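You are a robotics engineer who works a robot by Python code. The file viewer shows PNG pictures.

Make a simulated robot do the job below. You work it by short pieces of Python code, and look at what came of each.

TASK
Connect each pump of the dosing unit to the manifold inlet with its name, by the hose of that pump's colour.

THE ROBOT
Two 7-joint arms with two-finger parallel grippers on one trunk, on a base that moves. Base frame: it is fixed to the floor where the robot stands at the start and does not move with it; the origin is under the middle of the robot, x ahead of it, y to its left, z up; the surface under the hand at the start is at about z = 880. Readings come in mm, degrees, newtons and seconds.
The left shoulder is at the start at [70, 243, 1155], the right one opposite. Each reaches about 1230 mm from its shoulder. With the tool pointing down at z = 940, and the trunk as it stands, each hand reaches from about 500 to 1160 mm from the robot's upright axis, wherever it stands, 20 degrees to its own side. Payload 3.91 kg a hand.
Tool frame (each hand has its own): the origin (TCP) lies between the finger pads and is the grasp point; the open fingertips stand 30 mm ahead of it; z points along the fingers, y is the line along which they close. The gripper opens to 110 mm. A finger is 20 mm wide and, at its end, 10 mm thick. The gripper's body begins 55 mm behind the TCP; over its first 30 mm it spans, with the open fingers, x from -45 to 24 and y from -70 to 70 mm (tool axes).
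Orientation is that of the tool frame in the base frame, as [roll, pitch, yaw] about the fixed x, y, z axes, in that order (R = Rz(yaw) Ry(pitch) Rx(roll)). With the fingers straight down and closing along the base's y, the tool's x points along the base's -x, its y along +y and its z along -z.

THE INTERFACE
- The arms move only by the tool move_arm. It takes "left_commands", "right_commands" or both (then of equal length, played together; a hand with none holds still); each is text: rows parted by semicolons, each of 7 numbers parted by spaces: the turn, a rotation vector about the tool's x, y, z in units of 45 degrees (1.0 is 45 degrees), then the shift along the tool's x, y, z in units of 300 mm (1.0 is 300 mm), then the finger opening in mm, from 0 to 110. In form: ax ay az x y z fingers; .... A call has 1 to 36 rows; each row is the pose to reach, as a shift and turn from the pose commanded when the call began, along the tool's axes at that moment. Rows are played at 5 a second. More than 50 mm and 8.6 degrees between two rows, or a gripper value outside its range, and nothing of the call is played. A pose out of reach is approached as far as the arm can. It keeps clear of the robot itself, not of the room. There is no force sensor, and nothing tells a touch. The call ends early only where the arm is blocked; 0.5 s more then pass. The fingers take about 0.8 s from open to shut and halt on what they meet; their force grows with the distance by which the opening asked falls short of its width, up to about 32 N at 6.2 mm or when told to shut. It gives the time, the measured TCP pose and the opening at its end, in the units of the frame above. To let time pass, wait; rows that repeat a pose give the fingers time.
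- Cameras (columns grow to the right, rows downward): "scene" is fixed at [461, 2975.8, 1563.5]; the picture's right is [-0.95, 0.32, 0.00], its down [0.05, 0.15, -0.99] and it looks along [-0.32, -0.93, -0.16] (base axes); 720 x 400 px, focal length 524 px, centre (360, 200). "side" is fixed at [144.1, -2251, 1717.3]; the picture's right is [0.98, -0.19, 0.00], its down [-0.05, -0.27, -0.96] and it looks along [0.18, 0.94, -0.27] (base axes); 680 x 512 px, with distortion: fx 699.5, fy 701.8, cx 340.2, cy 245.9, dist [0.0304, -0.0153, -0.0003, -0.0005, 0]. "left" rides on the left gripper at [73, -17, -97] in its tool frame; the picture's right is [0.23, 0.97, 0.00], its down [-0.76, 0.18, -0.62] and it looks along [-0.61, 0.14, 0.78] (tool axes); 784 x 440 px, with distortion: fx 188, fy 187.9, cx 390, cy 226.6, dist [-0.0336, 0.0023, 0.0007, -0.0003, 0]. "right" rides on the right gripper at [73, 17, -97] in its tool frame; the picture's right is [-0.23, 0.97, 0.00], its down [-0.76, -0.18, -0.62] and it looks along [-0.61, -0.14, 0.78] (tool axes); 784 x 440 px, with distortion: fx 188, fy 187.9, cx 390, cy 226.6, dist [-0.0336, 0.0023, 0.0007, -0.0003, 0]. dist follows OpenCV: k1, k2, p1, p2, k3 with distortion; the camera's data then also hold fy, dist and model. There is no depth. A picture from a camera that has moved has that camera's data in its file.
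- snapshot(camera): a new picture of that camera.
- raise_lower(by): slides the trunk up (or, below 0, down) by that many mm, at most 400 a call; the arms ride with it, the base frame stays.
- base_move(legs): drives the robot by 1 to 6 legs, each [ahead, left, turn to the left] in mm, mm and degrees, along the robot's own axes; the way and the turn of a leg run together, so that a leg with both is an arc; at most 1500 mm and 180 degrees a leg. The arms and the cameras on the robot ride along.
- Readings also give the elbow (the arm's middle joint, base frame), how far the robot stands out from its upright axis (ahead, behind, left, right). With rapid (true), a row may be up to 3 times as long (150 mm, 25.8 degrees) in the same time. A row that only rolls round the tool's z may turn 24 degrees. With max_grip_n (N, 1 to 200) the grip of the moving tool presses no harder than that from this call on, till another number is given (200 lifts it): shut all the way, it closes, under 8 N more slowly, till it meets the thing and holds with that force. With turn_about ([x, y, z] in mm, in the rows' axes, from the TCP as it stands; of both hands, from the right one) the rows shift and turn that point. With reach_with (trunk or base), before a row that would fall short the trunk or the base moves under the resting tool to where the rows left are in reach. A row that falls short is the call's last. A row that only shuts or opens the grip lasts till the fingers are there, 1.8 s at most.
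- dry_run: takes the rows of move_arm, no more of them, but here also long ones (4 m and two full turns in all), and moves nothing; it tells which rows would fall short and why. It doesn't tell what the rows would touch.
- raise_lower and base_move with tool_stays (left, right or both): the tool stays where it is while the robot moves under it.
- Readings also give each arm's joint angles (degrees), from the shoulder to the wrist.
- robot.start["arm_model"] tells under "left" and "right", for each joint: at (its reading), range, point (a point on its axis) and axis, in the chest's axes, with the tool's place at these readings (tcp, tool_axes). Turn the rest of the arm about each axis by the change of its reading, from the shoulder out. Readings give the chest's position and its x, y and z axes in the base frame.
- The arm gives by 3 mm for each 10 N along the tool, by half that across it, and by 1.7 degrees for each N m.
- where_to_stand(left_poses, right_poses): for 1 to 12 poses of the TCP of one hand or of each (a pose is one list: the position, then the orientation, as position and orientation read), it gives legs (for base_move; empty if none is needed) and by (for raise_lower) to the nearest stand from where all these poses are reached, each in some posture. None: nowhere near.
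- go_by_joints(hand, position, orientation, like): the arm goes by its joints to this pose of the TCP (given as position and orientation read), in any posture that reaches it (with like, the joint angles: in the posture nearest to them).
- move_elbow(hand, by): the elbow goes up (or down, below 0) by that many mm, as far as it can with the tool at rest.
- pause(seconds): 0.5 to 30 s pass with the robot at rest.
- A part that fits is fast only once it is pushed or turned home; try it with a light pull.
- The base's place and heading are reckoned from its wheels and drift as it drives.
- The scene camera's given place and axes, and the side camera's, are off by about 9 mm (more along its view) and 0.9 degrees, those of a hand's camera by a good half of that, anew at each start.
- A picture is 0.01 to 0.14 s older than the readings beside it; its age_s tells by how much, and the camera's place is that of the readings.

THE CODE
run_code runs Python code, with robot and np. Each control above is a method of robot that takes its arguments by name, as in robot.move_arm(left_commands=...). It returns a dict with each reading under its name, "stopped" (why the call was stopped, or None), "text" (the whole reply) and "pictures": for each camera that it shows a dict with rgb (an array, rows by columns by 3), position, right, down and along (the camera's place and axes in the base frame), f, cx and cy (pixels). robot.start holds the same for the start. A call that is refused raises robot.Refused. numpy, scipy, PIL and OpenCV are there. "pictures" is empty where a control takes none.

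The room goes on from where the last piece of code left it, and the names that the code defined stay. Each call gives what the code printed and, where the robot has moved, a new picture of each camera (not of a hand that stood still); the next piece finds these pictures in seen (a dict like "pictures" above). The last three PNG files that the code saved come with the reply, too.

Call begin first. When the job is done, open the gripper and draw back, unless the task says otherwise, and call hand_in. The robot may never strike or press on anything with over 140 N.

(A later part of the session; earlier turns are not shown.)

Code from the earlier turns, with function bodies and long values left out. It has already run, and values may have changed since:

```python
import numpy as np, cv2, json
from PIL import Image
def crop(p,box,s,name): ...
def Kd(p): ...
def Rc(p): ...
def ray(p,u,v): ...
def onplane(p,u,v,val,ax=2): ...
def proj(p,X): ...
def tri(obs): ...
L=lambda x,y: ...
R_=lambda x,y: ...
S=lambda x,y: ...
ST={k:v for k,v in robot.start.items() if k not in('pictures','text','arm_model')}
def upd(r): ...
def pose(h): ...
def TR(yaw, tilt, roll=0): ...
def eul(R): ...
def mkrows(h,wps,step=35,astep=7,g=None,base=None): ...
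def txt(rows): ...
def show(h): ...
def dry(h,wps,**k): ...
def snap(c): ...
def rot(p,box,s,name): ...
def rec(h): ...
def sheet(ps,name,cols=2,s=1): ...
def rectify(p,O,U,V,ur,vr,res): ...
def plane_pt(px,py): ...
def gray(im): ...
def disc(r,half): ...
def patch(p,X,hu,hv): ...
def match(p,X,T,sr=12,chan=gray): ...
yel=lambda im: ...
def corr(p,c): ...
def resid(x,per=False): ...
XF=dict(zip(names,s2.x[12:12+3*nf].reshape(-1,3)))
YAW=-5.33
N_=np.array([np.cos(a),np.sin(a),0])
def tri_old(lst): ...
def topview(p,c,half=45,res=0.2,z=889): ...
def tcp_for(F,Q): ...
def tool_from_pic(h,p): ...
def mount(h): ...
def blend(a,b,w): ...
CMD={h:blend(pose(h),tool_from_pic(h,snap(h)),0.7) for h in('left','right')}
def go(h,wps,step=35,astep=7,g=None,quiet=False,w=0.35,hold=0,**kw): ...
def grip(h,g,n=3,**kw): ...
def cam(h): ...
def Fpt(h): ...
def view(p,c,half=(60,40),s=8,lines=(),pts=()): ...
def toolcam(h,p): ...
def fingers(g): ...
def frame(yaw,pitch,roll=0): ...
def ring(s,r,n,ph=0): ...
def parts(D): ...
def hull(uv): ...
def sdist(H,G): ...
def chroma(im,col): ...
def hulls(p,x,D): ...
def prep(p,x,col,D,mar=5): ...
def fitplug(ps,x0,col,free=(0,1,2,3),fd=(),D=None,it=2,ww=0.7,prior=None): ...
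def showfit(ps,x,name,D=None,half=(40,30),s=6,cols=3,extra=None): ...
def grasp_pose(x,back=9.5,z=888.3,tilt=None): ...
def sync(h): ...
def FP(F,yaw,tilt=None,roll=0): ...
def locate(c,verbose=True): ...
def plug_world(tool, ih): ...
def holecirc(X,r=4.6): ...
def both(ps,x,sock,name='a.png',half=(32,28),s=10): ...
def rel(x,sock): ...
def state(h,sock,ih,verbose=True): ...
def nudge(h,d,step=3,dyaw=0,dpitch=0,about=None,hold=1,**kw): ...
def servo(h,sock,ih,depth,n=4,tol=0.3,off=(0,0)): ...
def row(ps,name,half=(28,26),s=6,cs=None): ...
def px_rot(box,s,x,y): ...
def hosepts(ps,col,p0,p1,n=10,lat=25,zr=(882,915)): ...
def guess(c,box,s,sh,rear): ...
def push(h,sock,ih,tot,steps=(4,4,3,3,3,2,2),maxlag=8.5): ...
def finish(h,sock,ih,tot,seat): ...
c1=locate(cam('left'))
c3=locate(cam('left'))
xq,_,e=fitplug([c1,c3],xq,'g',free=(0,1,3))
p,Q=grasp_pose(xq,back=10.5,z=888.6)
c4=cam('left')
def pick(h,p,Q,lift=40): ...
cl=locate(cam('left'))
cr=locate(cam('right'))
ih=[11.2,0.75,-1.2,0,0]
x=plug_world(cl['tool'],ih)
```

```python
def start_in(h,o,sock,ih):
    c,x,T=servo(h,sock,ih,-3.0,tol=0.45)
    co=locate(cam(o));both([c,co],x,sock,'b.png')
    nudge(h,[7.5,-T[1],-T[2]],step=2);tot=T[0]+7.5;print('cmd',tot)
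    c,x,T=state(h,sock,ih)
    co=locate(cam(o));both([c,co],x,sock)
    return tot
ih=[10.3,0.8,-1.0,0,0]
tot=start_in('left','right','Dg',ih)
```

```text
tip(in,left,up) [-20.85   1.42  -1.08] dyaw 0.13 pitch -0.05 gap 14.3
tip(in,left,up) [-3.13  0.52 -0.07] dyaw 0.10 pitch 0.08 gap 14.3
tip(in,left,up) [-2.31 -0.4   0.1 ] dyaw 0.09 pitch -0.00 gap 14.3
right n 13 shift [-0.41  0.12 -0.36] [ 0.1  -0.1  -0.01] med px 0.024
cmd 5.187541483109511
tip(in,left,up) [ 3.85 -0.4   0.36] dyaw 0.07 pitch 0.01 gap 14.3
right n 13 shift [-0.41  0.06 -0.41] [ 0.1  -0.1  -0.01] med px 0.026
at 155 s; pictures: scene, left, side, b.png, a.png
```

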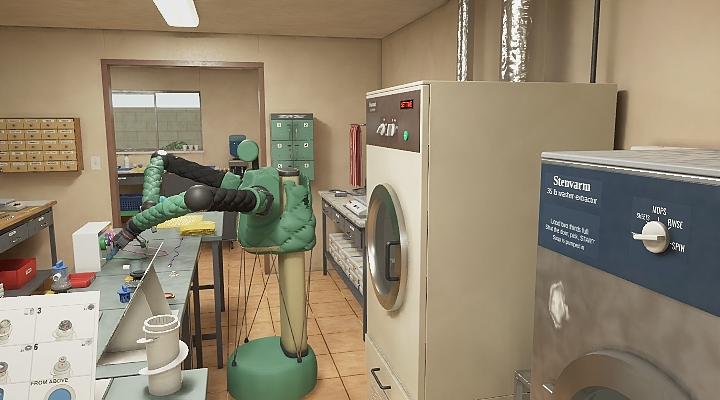

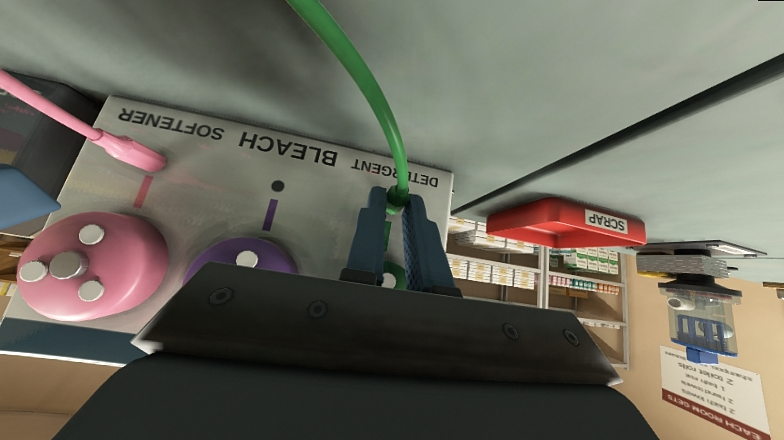

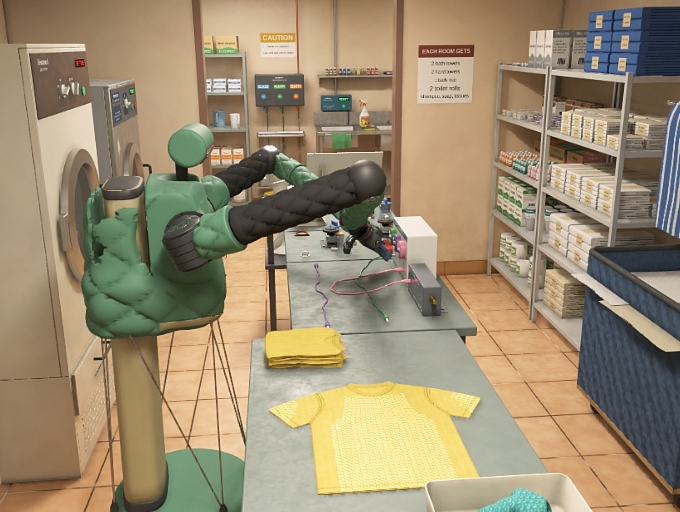

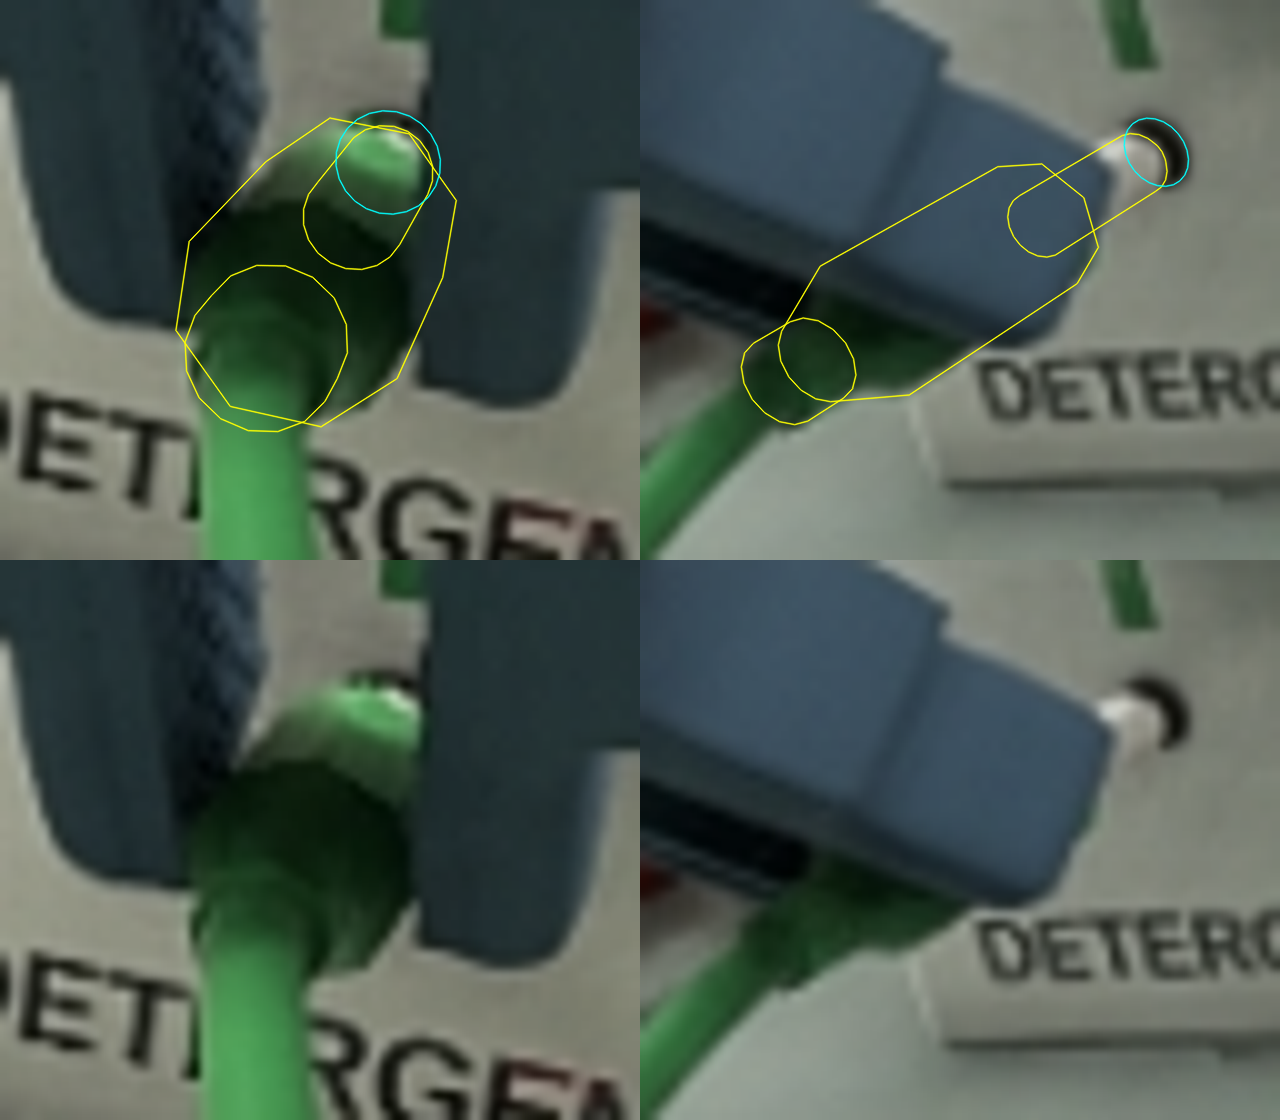

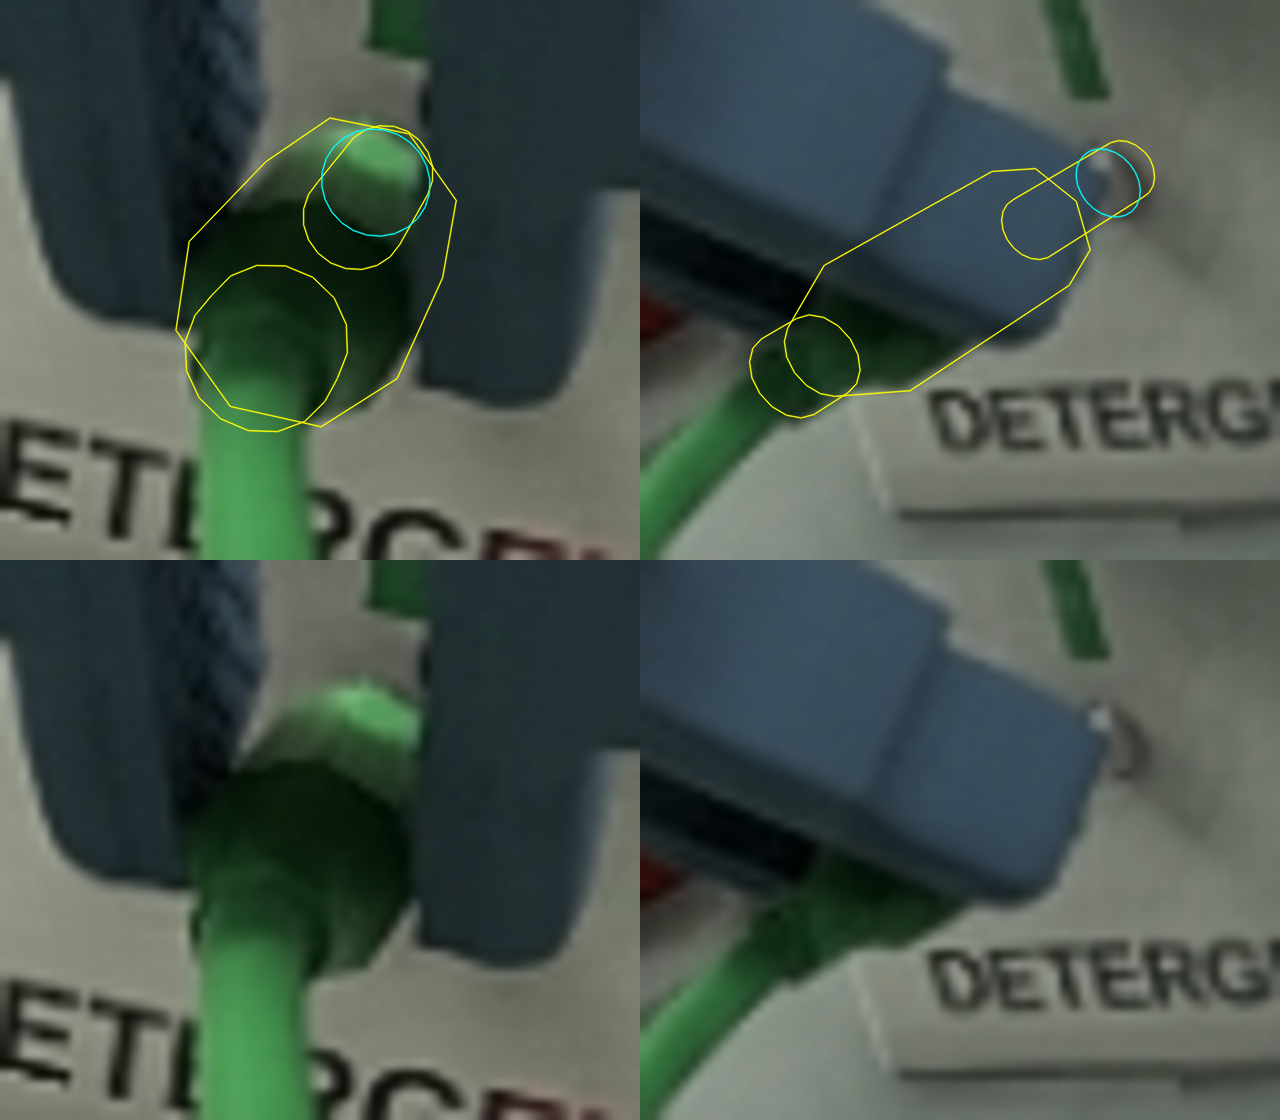

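```python
tot,cl,x,T,ps=push('left','Dg',ih,tot-0.7)
cr=locate(cam('right'));both([cl,cr],x,'Dg');row(ps,'b.png',s=4,cs=[(393,200)]*9)
```

```text
cmd depth 8.5 tip(in,left,up) [ 7.66 -0.32  0.37] dyaw -0.05 pitch -0.40 gap 14.3
cmd depth 12.5 tip(in,left,up) [10.42 -0.35  0.36] dyaw -0.02 pitch -0.49 gap 14.3
cmd depth 15.5 tip(in,left,up) [11.2  -0.35  0.39] dyaw 0.03 pitch -0.57 gap 14.3
cmd depth 18.5 tip(in,left,up) [15.42 -0.34  0.29] dyaw 0.04 pitch -0.63 gap 14.3
cmd depth 21.5 tip(in,left,up) [16.19 -0.3   0.3 ] dyaw 0.04 pitch -0.71 gap 14.3
cmd depth 23.5 tip(in,left,up) [16.43 -0.3   0.11] dyaw -0.02 pitch -1.05 gap 14.3
right n 13 shift [-0.16 -0.19 -0.1 ] [ 0.06 -0.06  0.07] med px 0.023
at 160 s; pictures: scene, left, side, a.png, b.png
```

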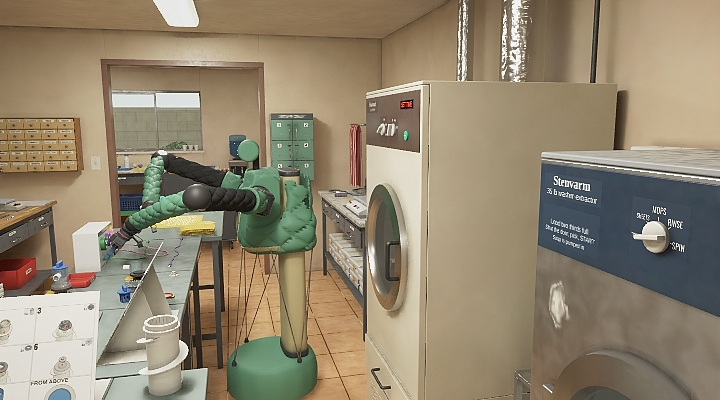

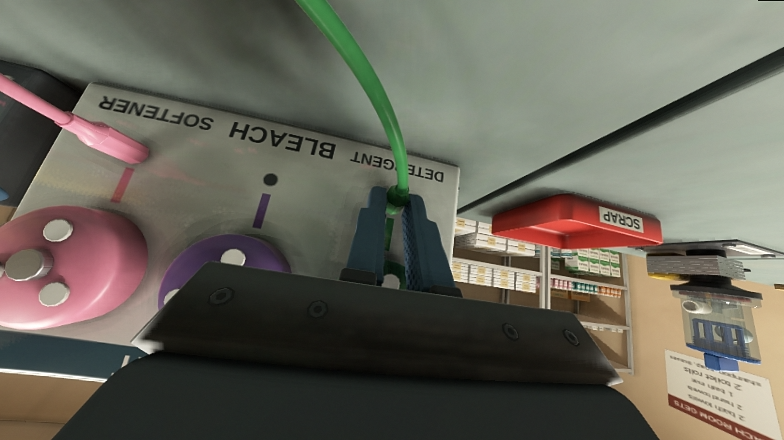

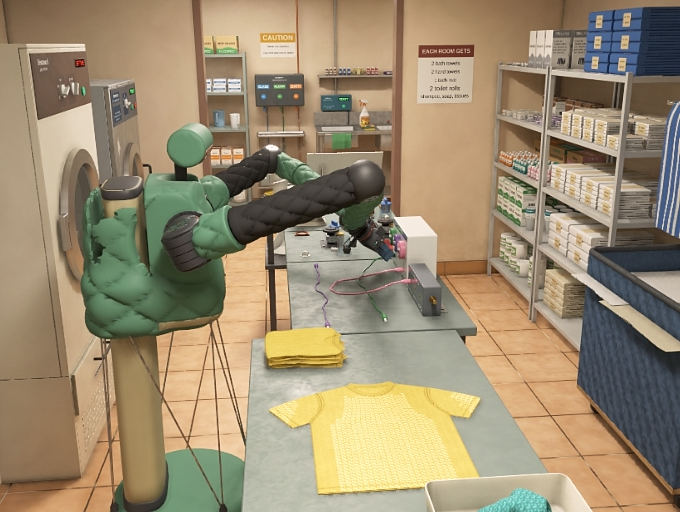

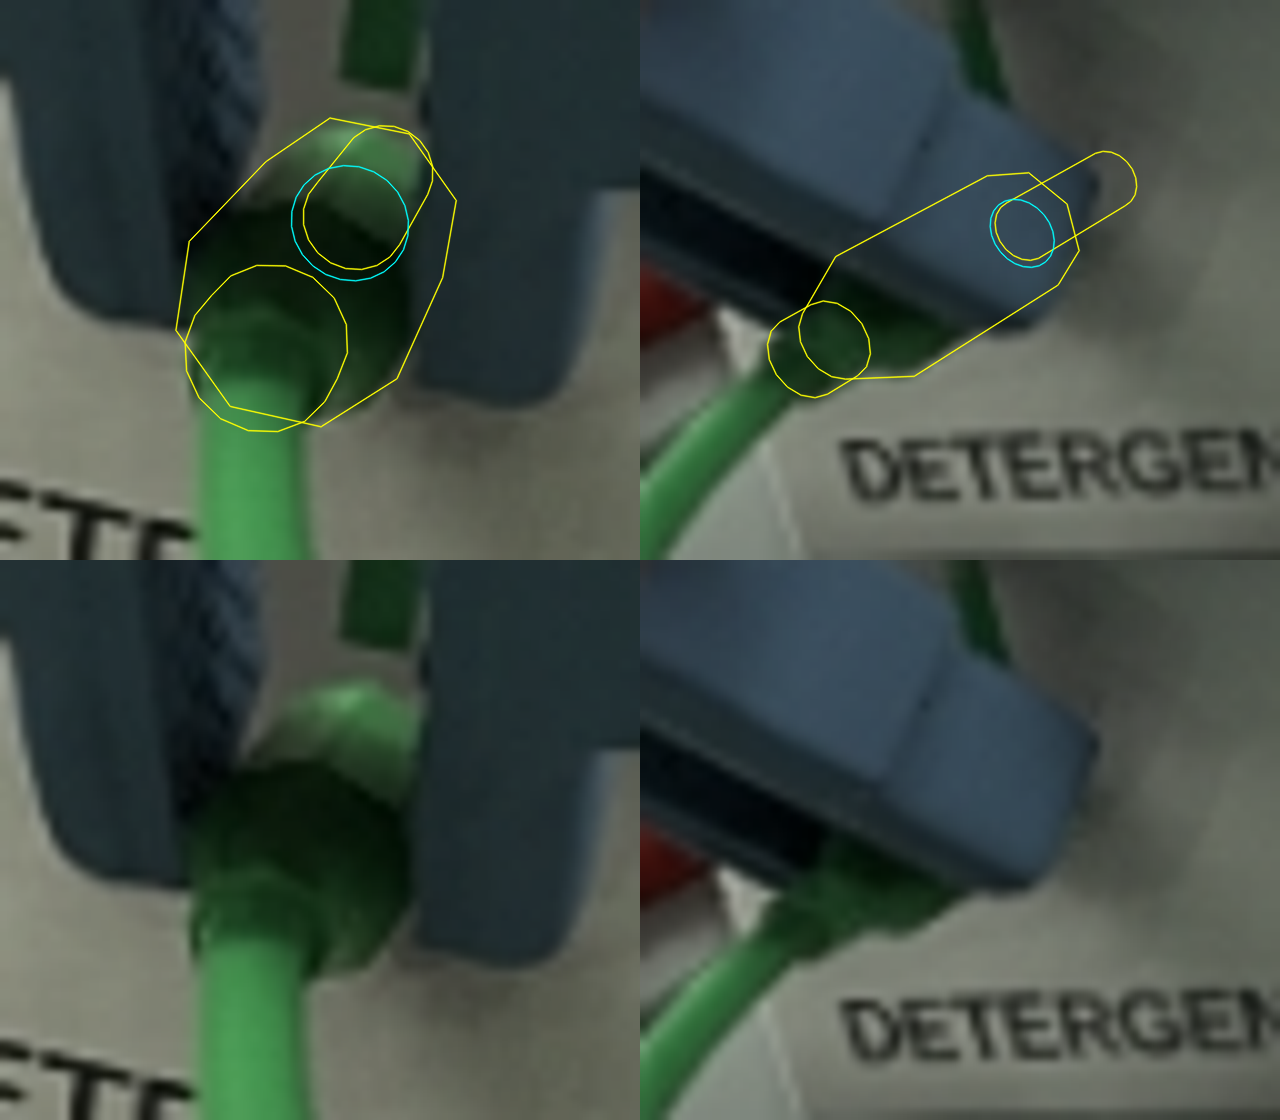

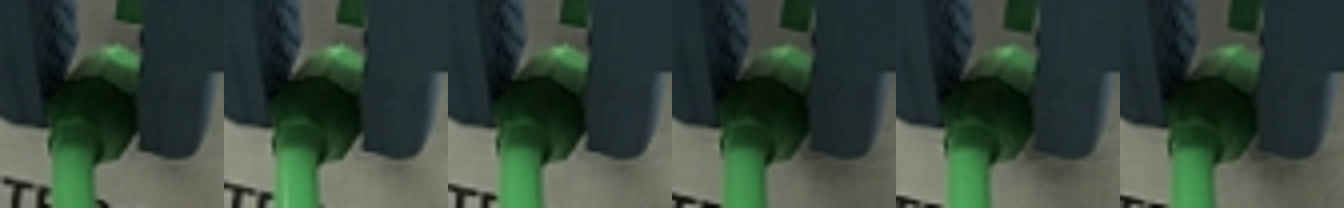

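```python
finish('left','Dg',ih,tot,16.3)
sync('right')
go('right',[FP([730,0,1020],0,30),FP([700,-230,965],0,10)],g=36)
c1=locate(cam('right'))
rot(c1,(240,40,560,260),4,'b.png')
```

```text
cmd depth 16.3 tip(in,left,up) [16.25 -0.2   0.24] dyaw 0.05 pitch -0.34 gap 14.3
cmd depth 14.3 tip(in,left,up) [16.31 -0.22  0.24] dyaw 0.06 pitch -0.10 gap 14.3
cmd depth 19.8 tip(in,left,up) [16.12 -0.14  0.3 ] dyaw -0.05 pitch -0.60 gap 14.3
cmd depth 16.8 tip(in,left,up) [16.37 -0.22  0.19] dyaw -0.02 pitch -0.33 gap 14.3
left gap 34.0 None
left at [768.  277.6 993.1] err [-0.97 -0.11  0.34] [-0.01  0.05 -0.  ] gap 34.0 J [114.5, 58.4, -121.7, 122.8, -126.9, 55.3, -106.3] elb [361.2, 685.1, 1272.4]
right n 13 shift [-0.21 -0.2  -0.13] [ 0.06 -0.06  0.07] med px 0.021
left n 7 shift [-0.34  0.44  0.95] [-0.01  0.04  0.06] med px 0.028
right at [ 693.3 -229.9  995.5] err [-1.49  0.1   0.96] [-0.  -0.2 -0.1] gap 36.0 J [121.3, 50.2, -124.5, 120.7, -87.7, 67.7, -113.9] elb [397.8, -637.8, 1333.1]
right n 8 shift [ 0.77 -0.83 -0.35] [-0.01 -0.09  0.1 ] med px 0.041
at 169 s; pictures: scene, right, left, side, a.png, b.png
```

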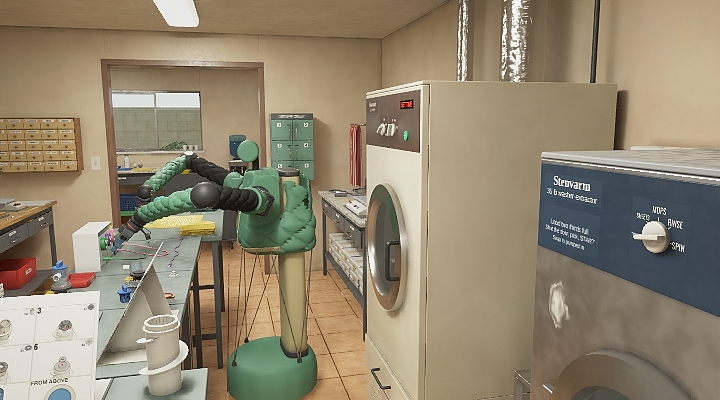

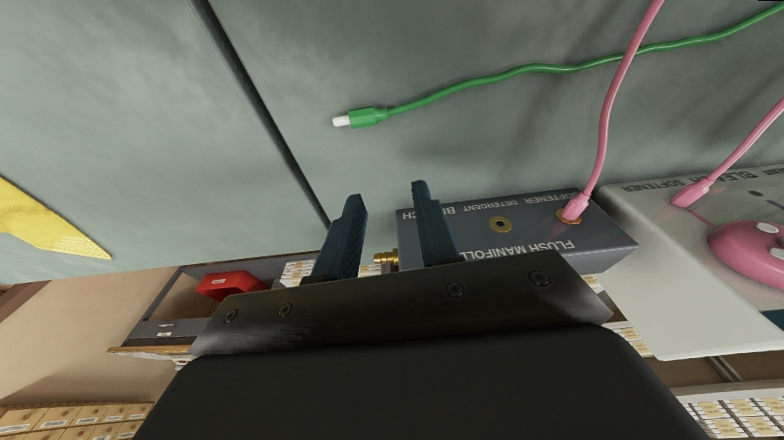

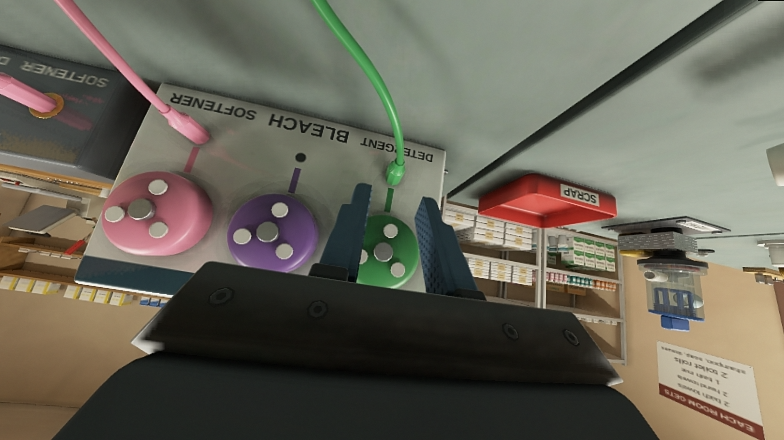

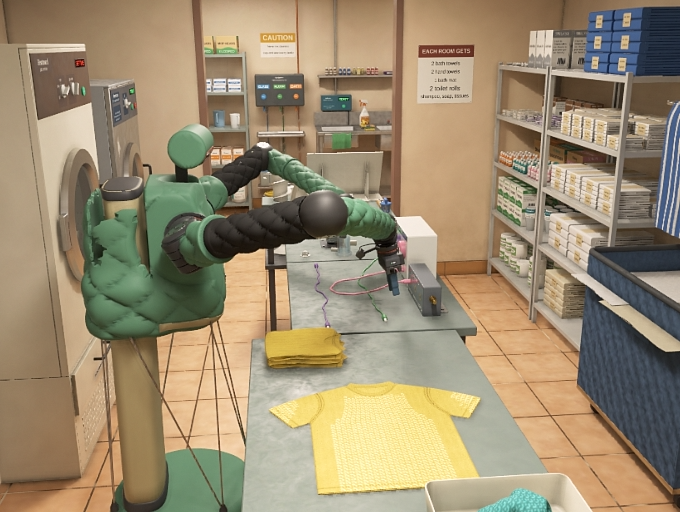

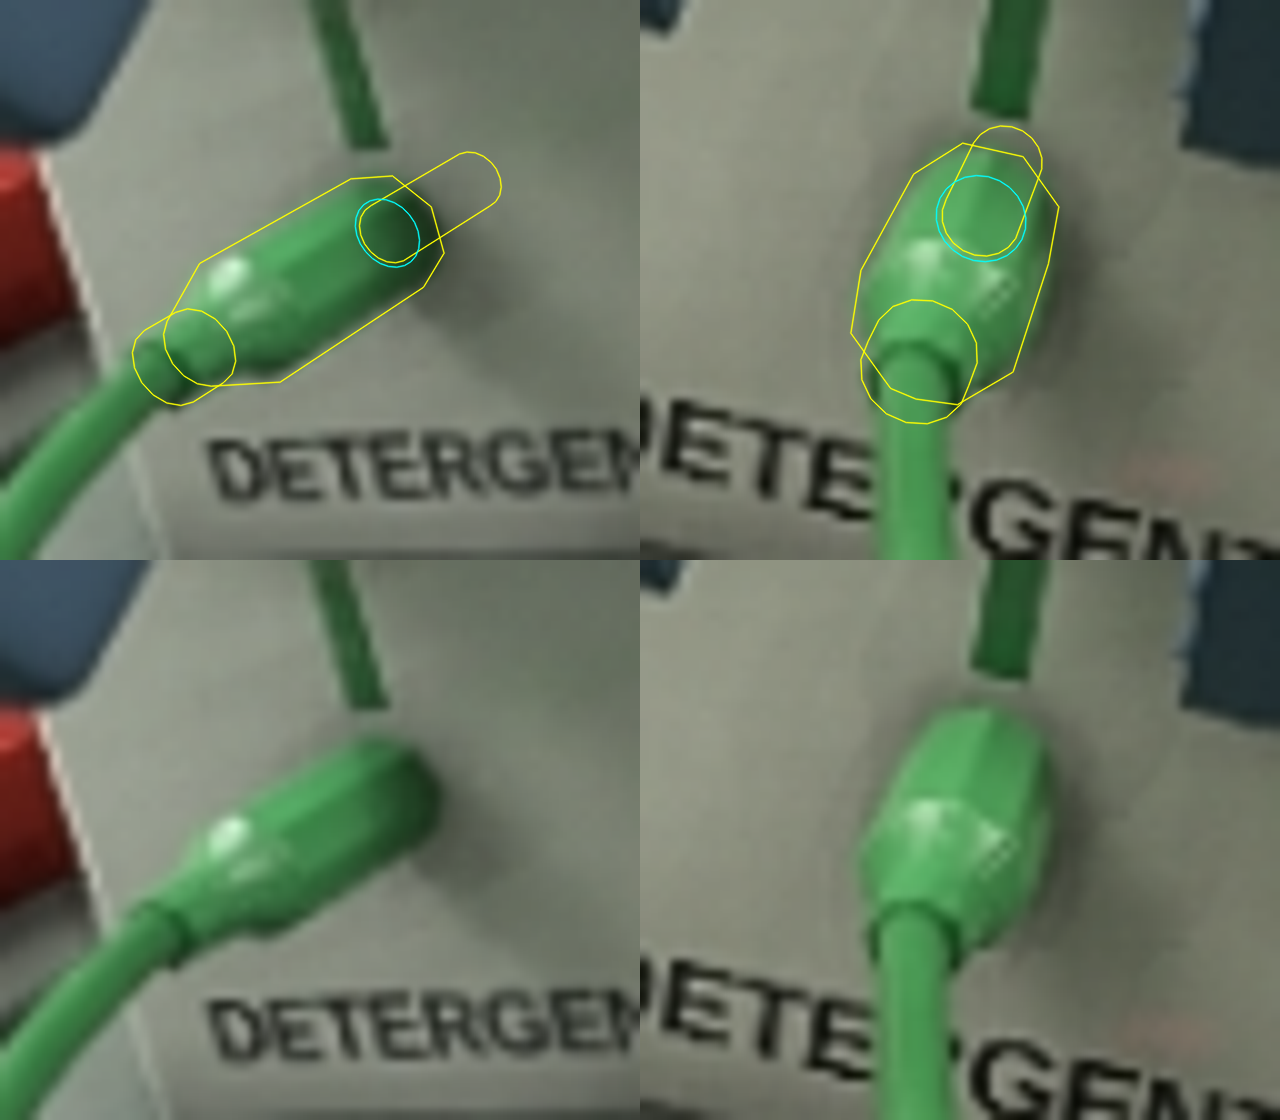

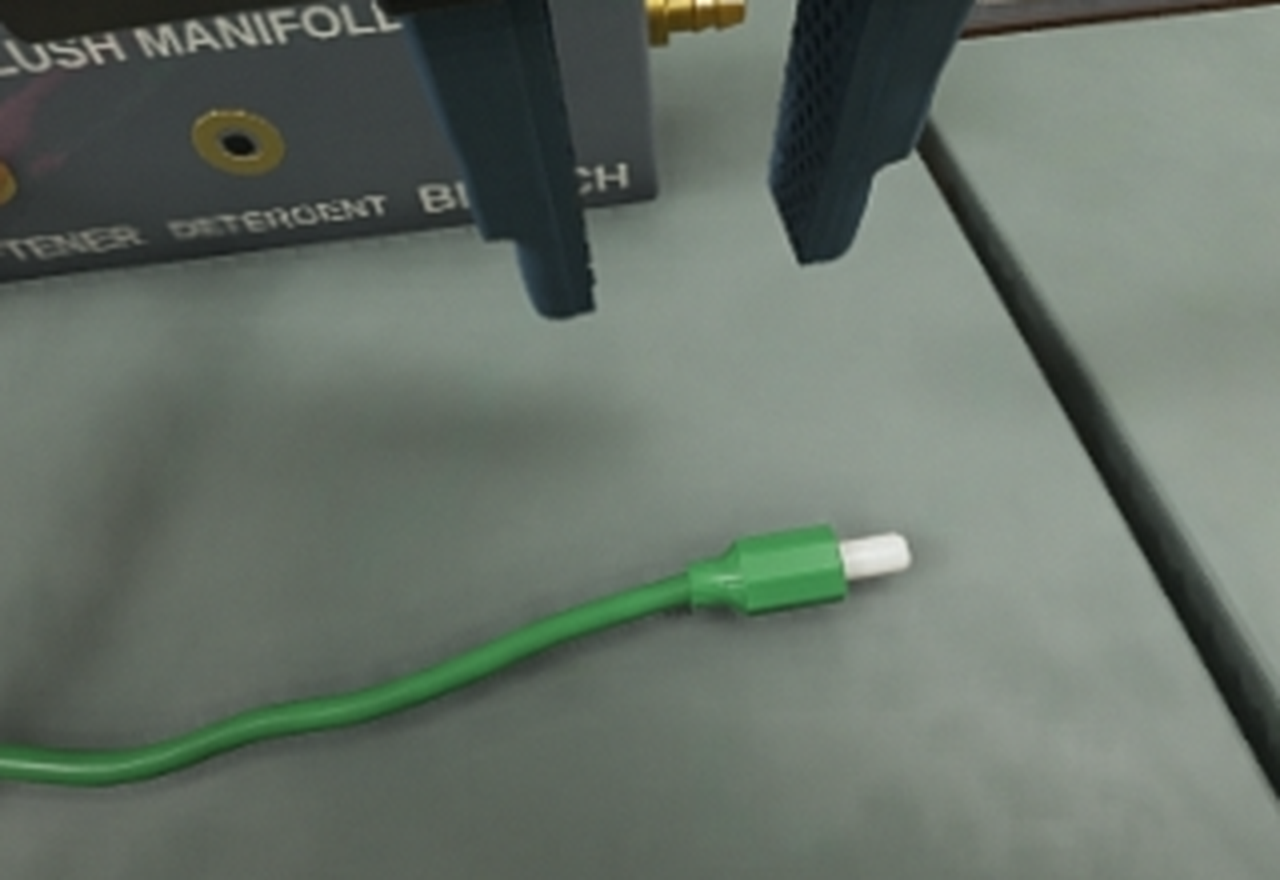

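```python
x0=guess(c1,(240,40,560,260),4,(840,563),(692,588));print(x0)
go('right',[FP([680,-240,965],-65,20)])
c3=locate(cam('right'))
x0[2]=888
xq,_,e=fitplug([c1,c3],x0,'g',free=(0,1,3),it=3);print(xq,e)
showfit([c1,c3],xq,'a.png',half=(36,32),s=9)
p,Q=grasp_pose(xq,back=10.8,z=888.6)
sync('right')
go('right',[(p+[0,0,70],Q),(p+[0,0,22],Q,12)],g=32,astep=4)
c4=cam('right');showfit([c4],xq,'b.png',half=(70,50),s=8)
```

```text
[ 662.36 -254.41  888.5   -95.63    0.      0.  ]
right at [ 675.4 -228.3  992.5] err [-0.26  2.4  -0.69] [-0.05 -0.13 -0.07] gap 36.0 J [120.2, 43.9, -124.4, 121.8, -92.3, 83.2, -42.2] elb [432.8, -596.0, 1346.9]
right n 4 shift [ 0.58 -0.21  0.29] [0.02 0.05 0.03] med px 0.032
[ 663.01 -253.75  888.    -95.75    0.      0.  ] 0.09908395062745762
right at [ 667.4 -225.5  934.9] err [ 1.29 -2.47  2.01] [-0.    0.    0.25] gap 32.1 J [116.2, 30.4, -131.5, 115.2, -86.8, 97.8, -9.3] elb [511.8, -490.3, 1352.2]
at 175 s; pictures: scene, right, side, a.png, b.png
```

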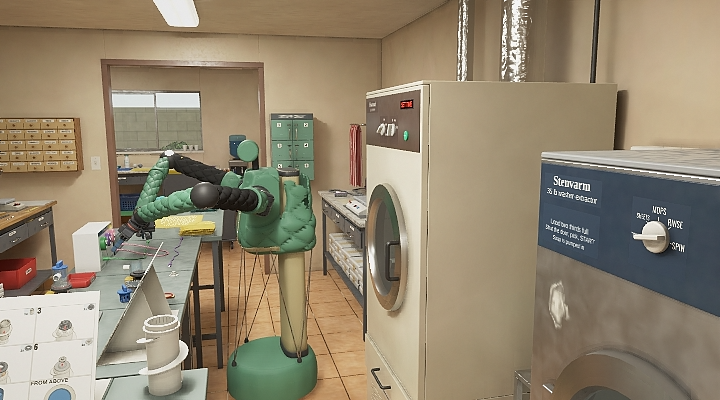

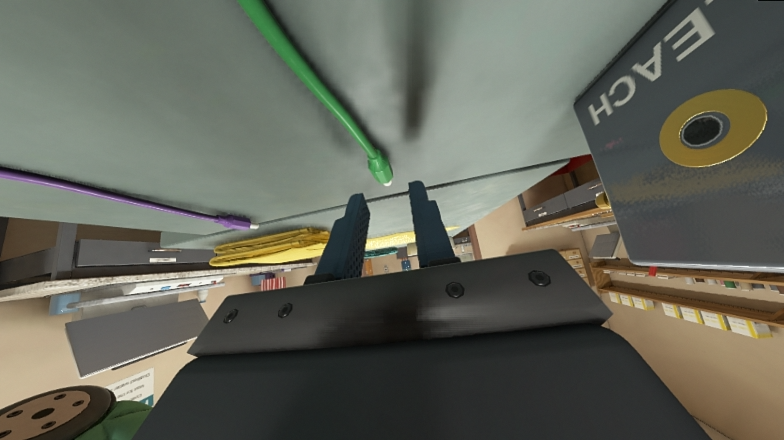

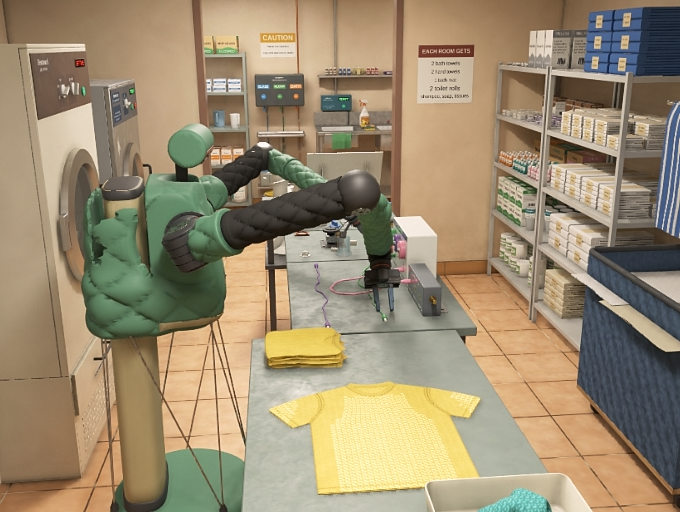

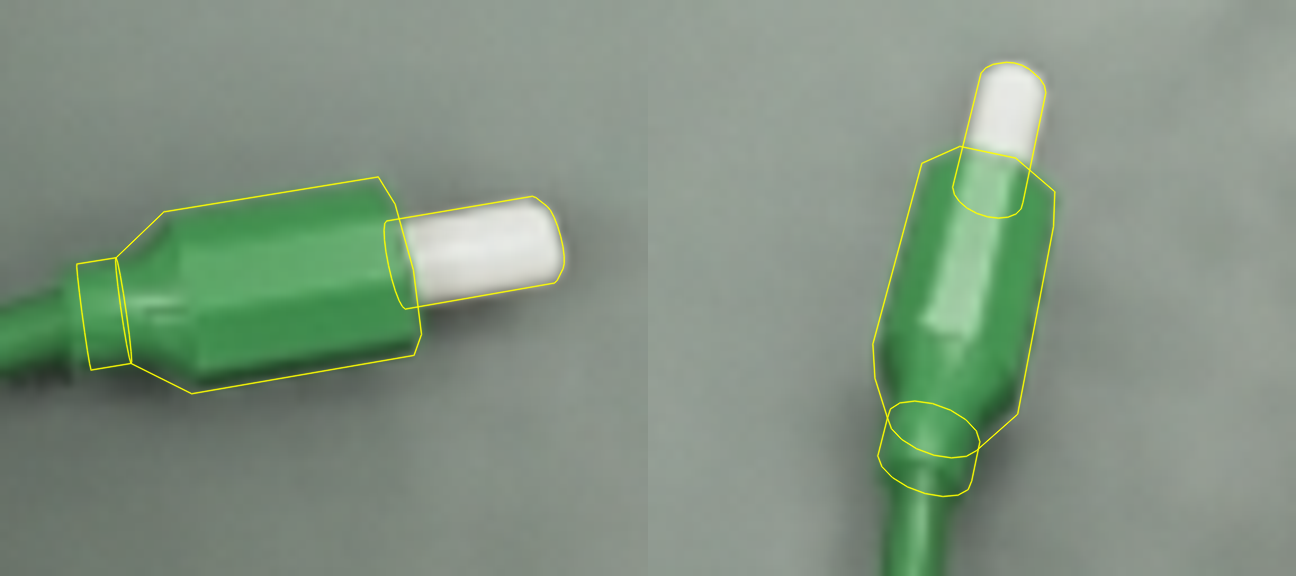

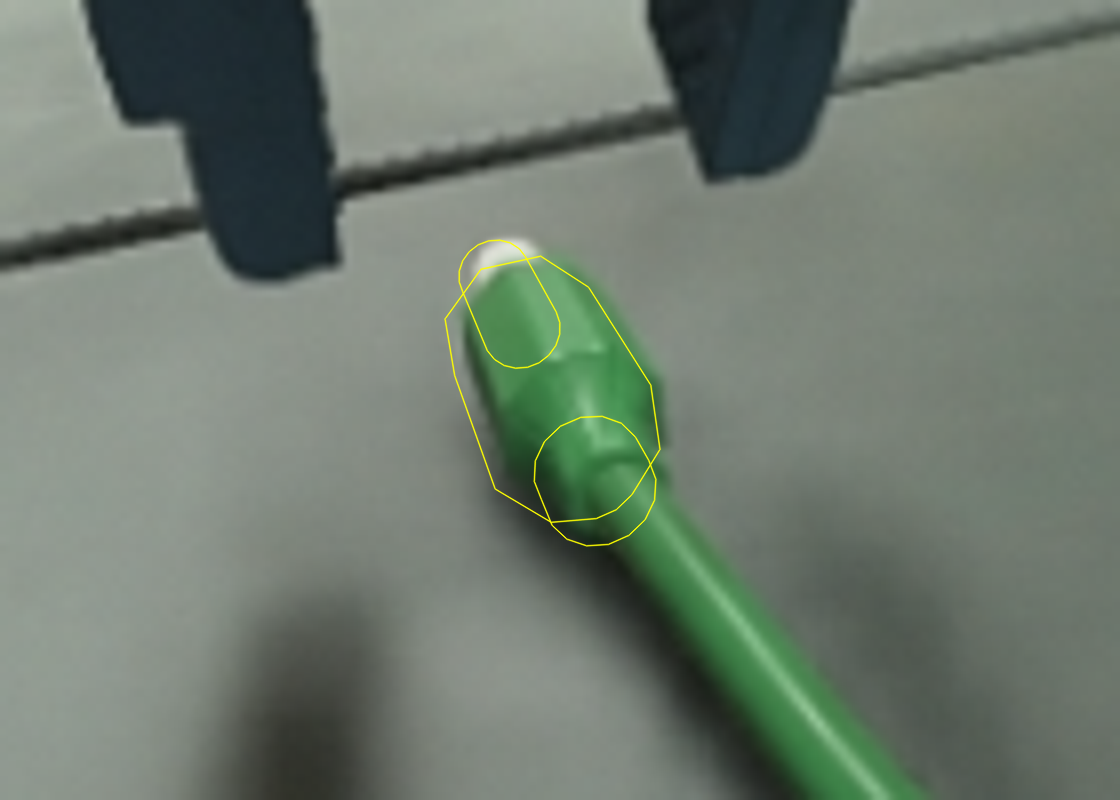

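```python
pick('right',p,Q,lift=30)
if ST['right_finger_gap']>12:
    go('right',[FP([680,-225,925],-70),FP([710,-175,930],-40),FP([735,-135,930],-18),FP(XF['Mg']-48*N_,YAW)],step=14,astep=4)
    sync('left')
    go('left',[FP([755,200,1000],-15),FP([752,48,968],-25)],g=0)
    cr=locate(cam('right'));cl=locate(cam('left'))
    ih=[11,0.75,-0.8,0,0]
    x=plug_world(cr['tool'],ih);rel(x,'Mg');both([cr,cl],x,'Mg')
```

```text
right at [ 666.2 -223.5  917. ] err [ 0.09 -0.47  0.11] [-0.1   0.01 -0.15] gap 32.1 J [114.7, 29.9, -131.8, 114.6, -87.3, 97.3, -8.3] elb [519.9, -488.0, 1340.5]
right at [ 666.6 -221.5  910.6] err [ 0.49  1.53 -0.29] [ 0.01  0.07 -0.32] gap 32.1 J [114.1, 29.6, -131.8, 114.4, -87.6, 97.0, -7.9] elb [521.7, -486.5, 1336.1]
right gap 14.6 None
F [ 663.56 -240.14  888.37] aim [ 664.1  -243.01  888.6 ]
right at [ 666.1 -221.8  939.2] err [-0.18  0.7  -1.59] [ 0.49 -0.08  0.36] gap 14.6 J [116.5, 30.3, -131.3, 115.3, -86.4, 97.7, -9.3] elb [513.2, -491.3, 1351.6]
right at [ 734.2 -108.2  953.8] err [0.97 2.   1.12] [-0.27 -0.48 -0.07] gap 14.6 J [115.8, 34.4, -127.4, 124.7, -131.2, 67.0, -71.0] elb [497.1, -525.9, 1344.2]
left at [734.   55.2 991.4] err [ 0.19 -1.28  1.11] [ 0.24 -0.    0.3 ] gap 0.3 J [111.1, 40.2, -116.6, 124.2, -127.4, 52.5, -103.8] elb [481.1, 565.9, 1301.4]
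right n 9 shift [-0.09  0.56 -0.77] [ 0.    0.03 -0.05] med px 0.015
left n 10 shift [ 0.08 -0.42  0.54] [-0.04  0.07 -0.07] med px 0.025
shoulder(in,left,up) [-35.82   1.22  -0.84] tip [-19.32   1.18  -0.74] dyaw -0.2 pitch 0.4
at 187 s; pictures: scene, right, left, side, b.png, a.png
```

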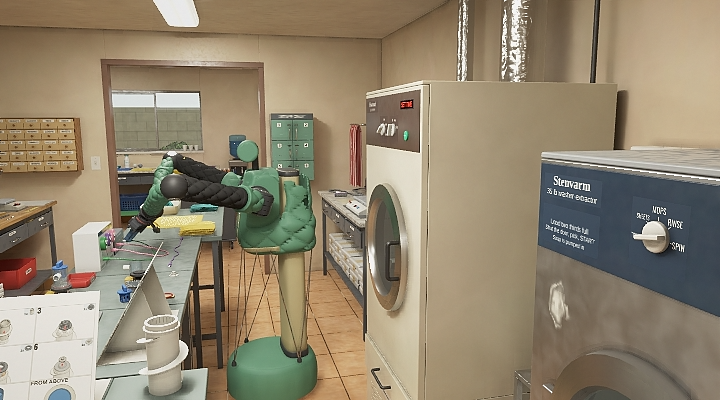

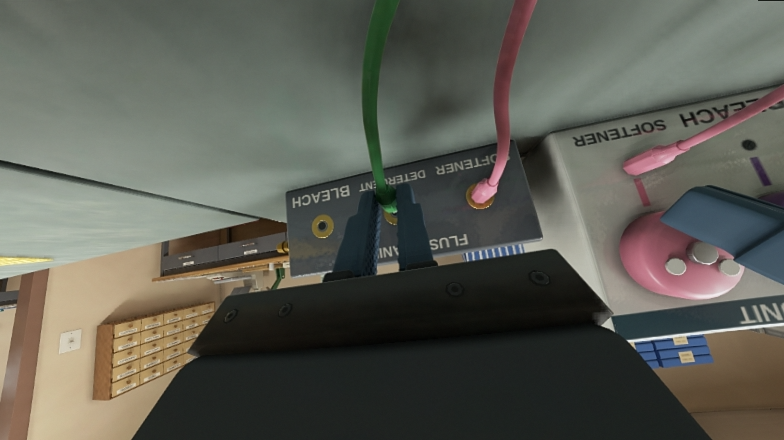

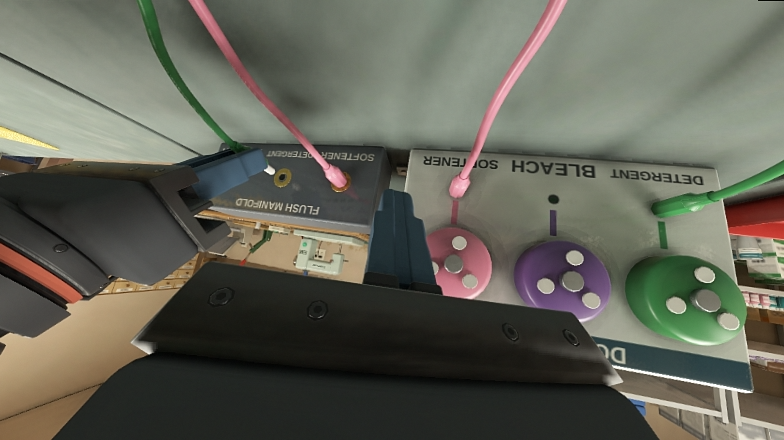

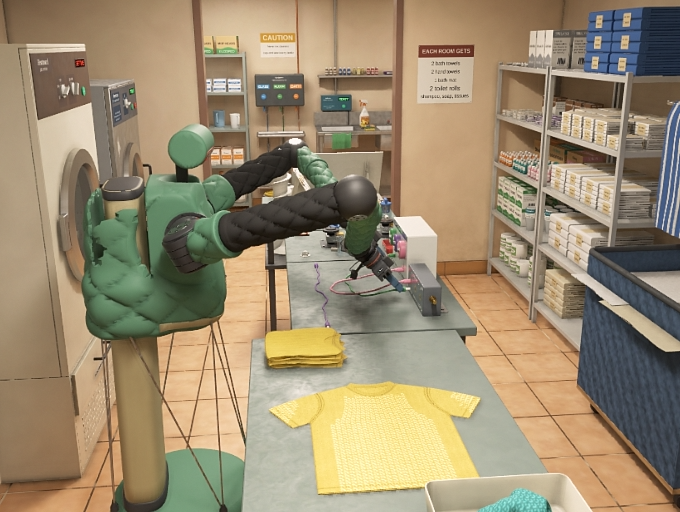

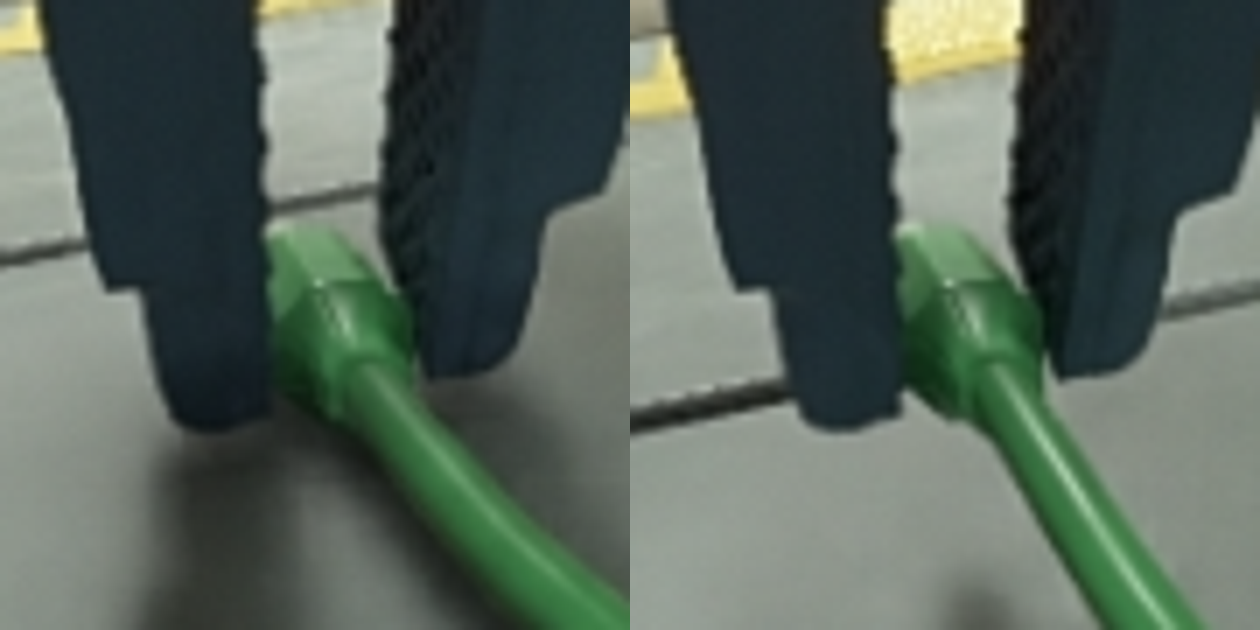

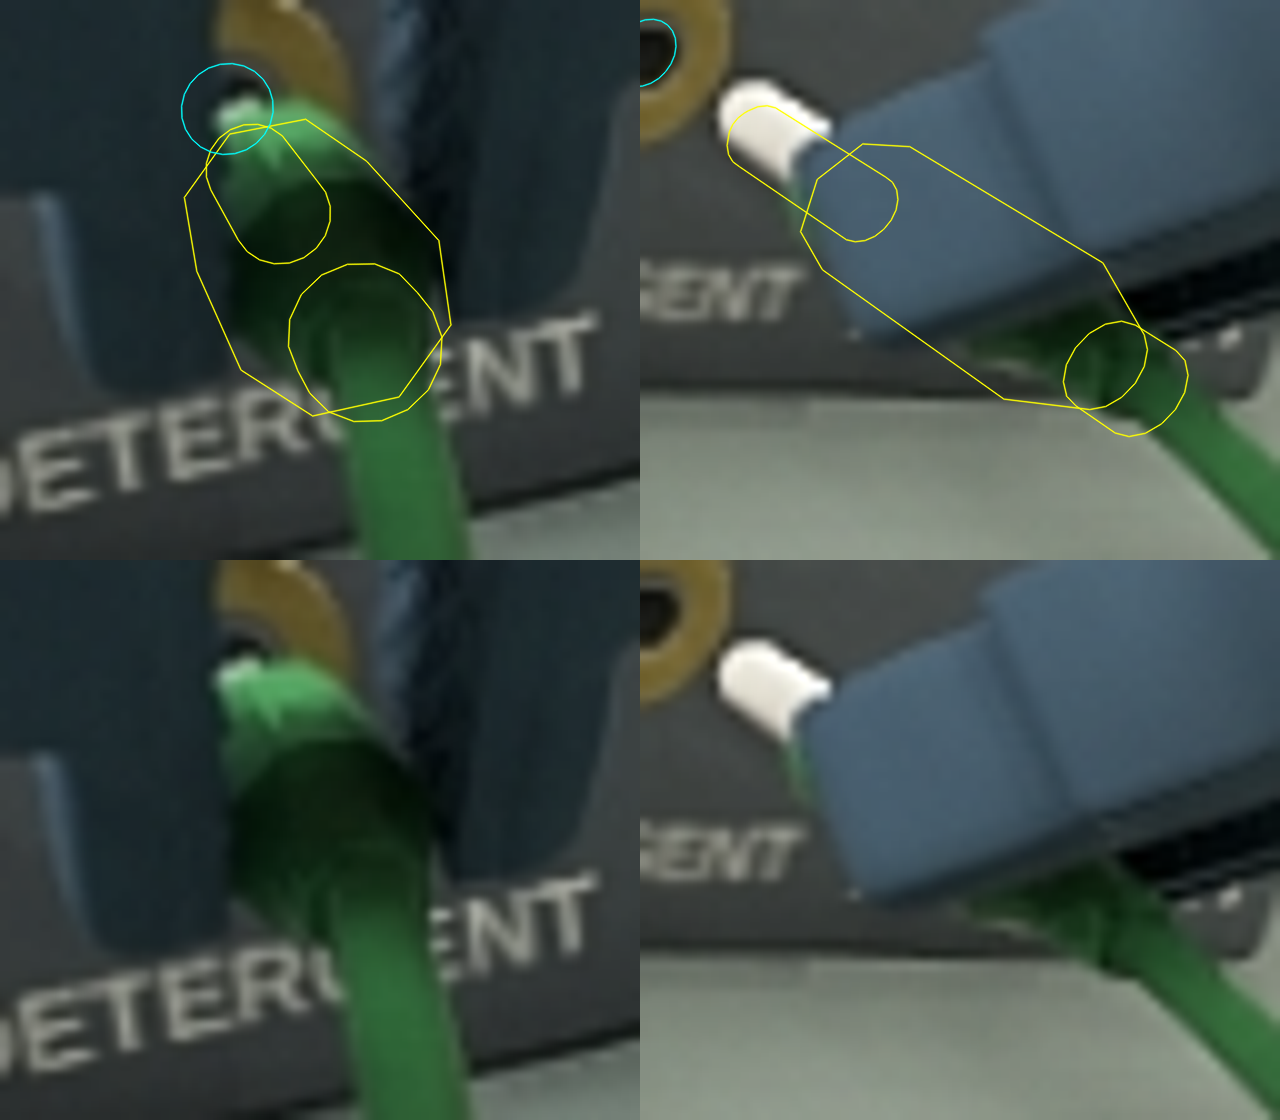

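```python
ih=[13.0,0.75,0.7,0,1.0]
x=plug_world(cr['tool'],ih);rel(x,'Mg');both([cr,cl],x,'Mg')
```

```text
shoulder(in,left,up) [-33.83   1.22   0.67] tip [-17.33   1.18   1.06] dyaw -0.1 pitch 1.4
at 187 s; pictures: a.png
```

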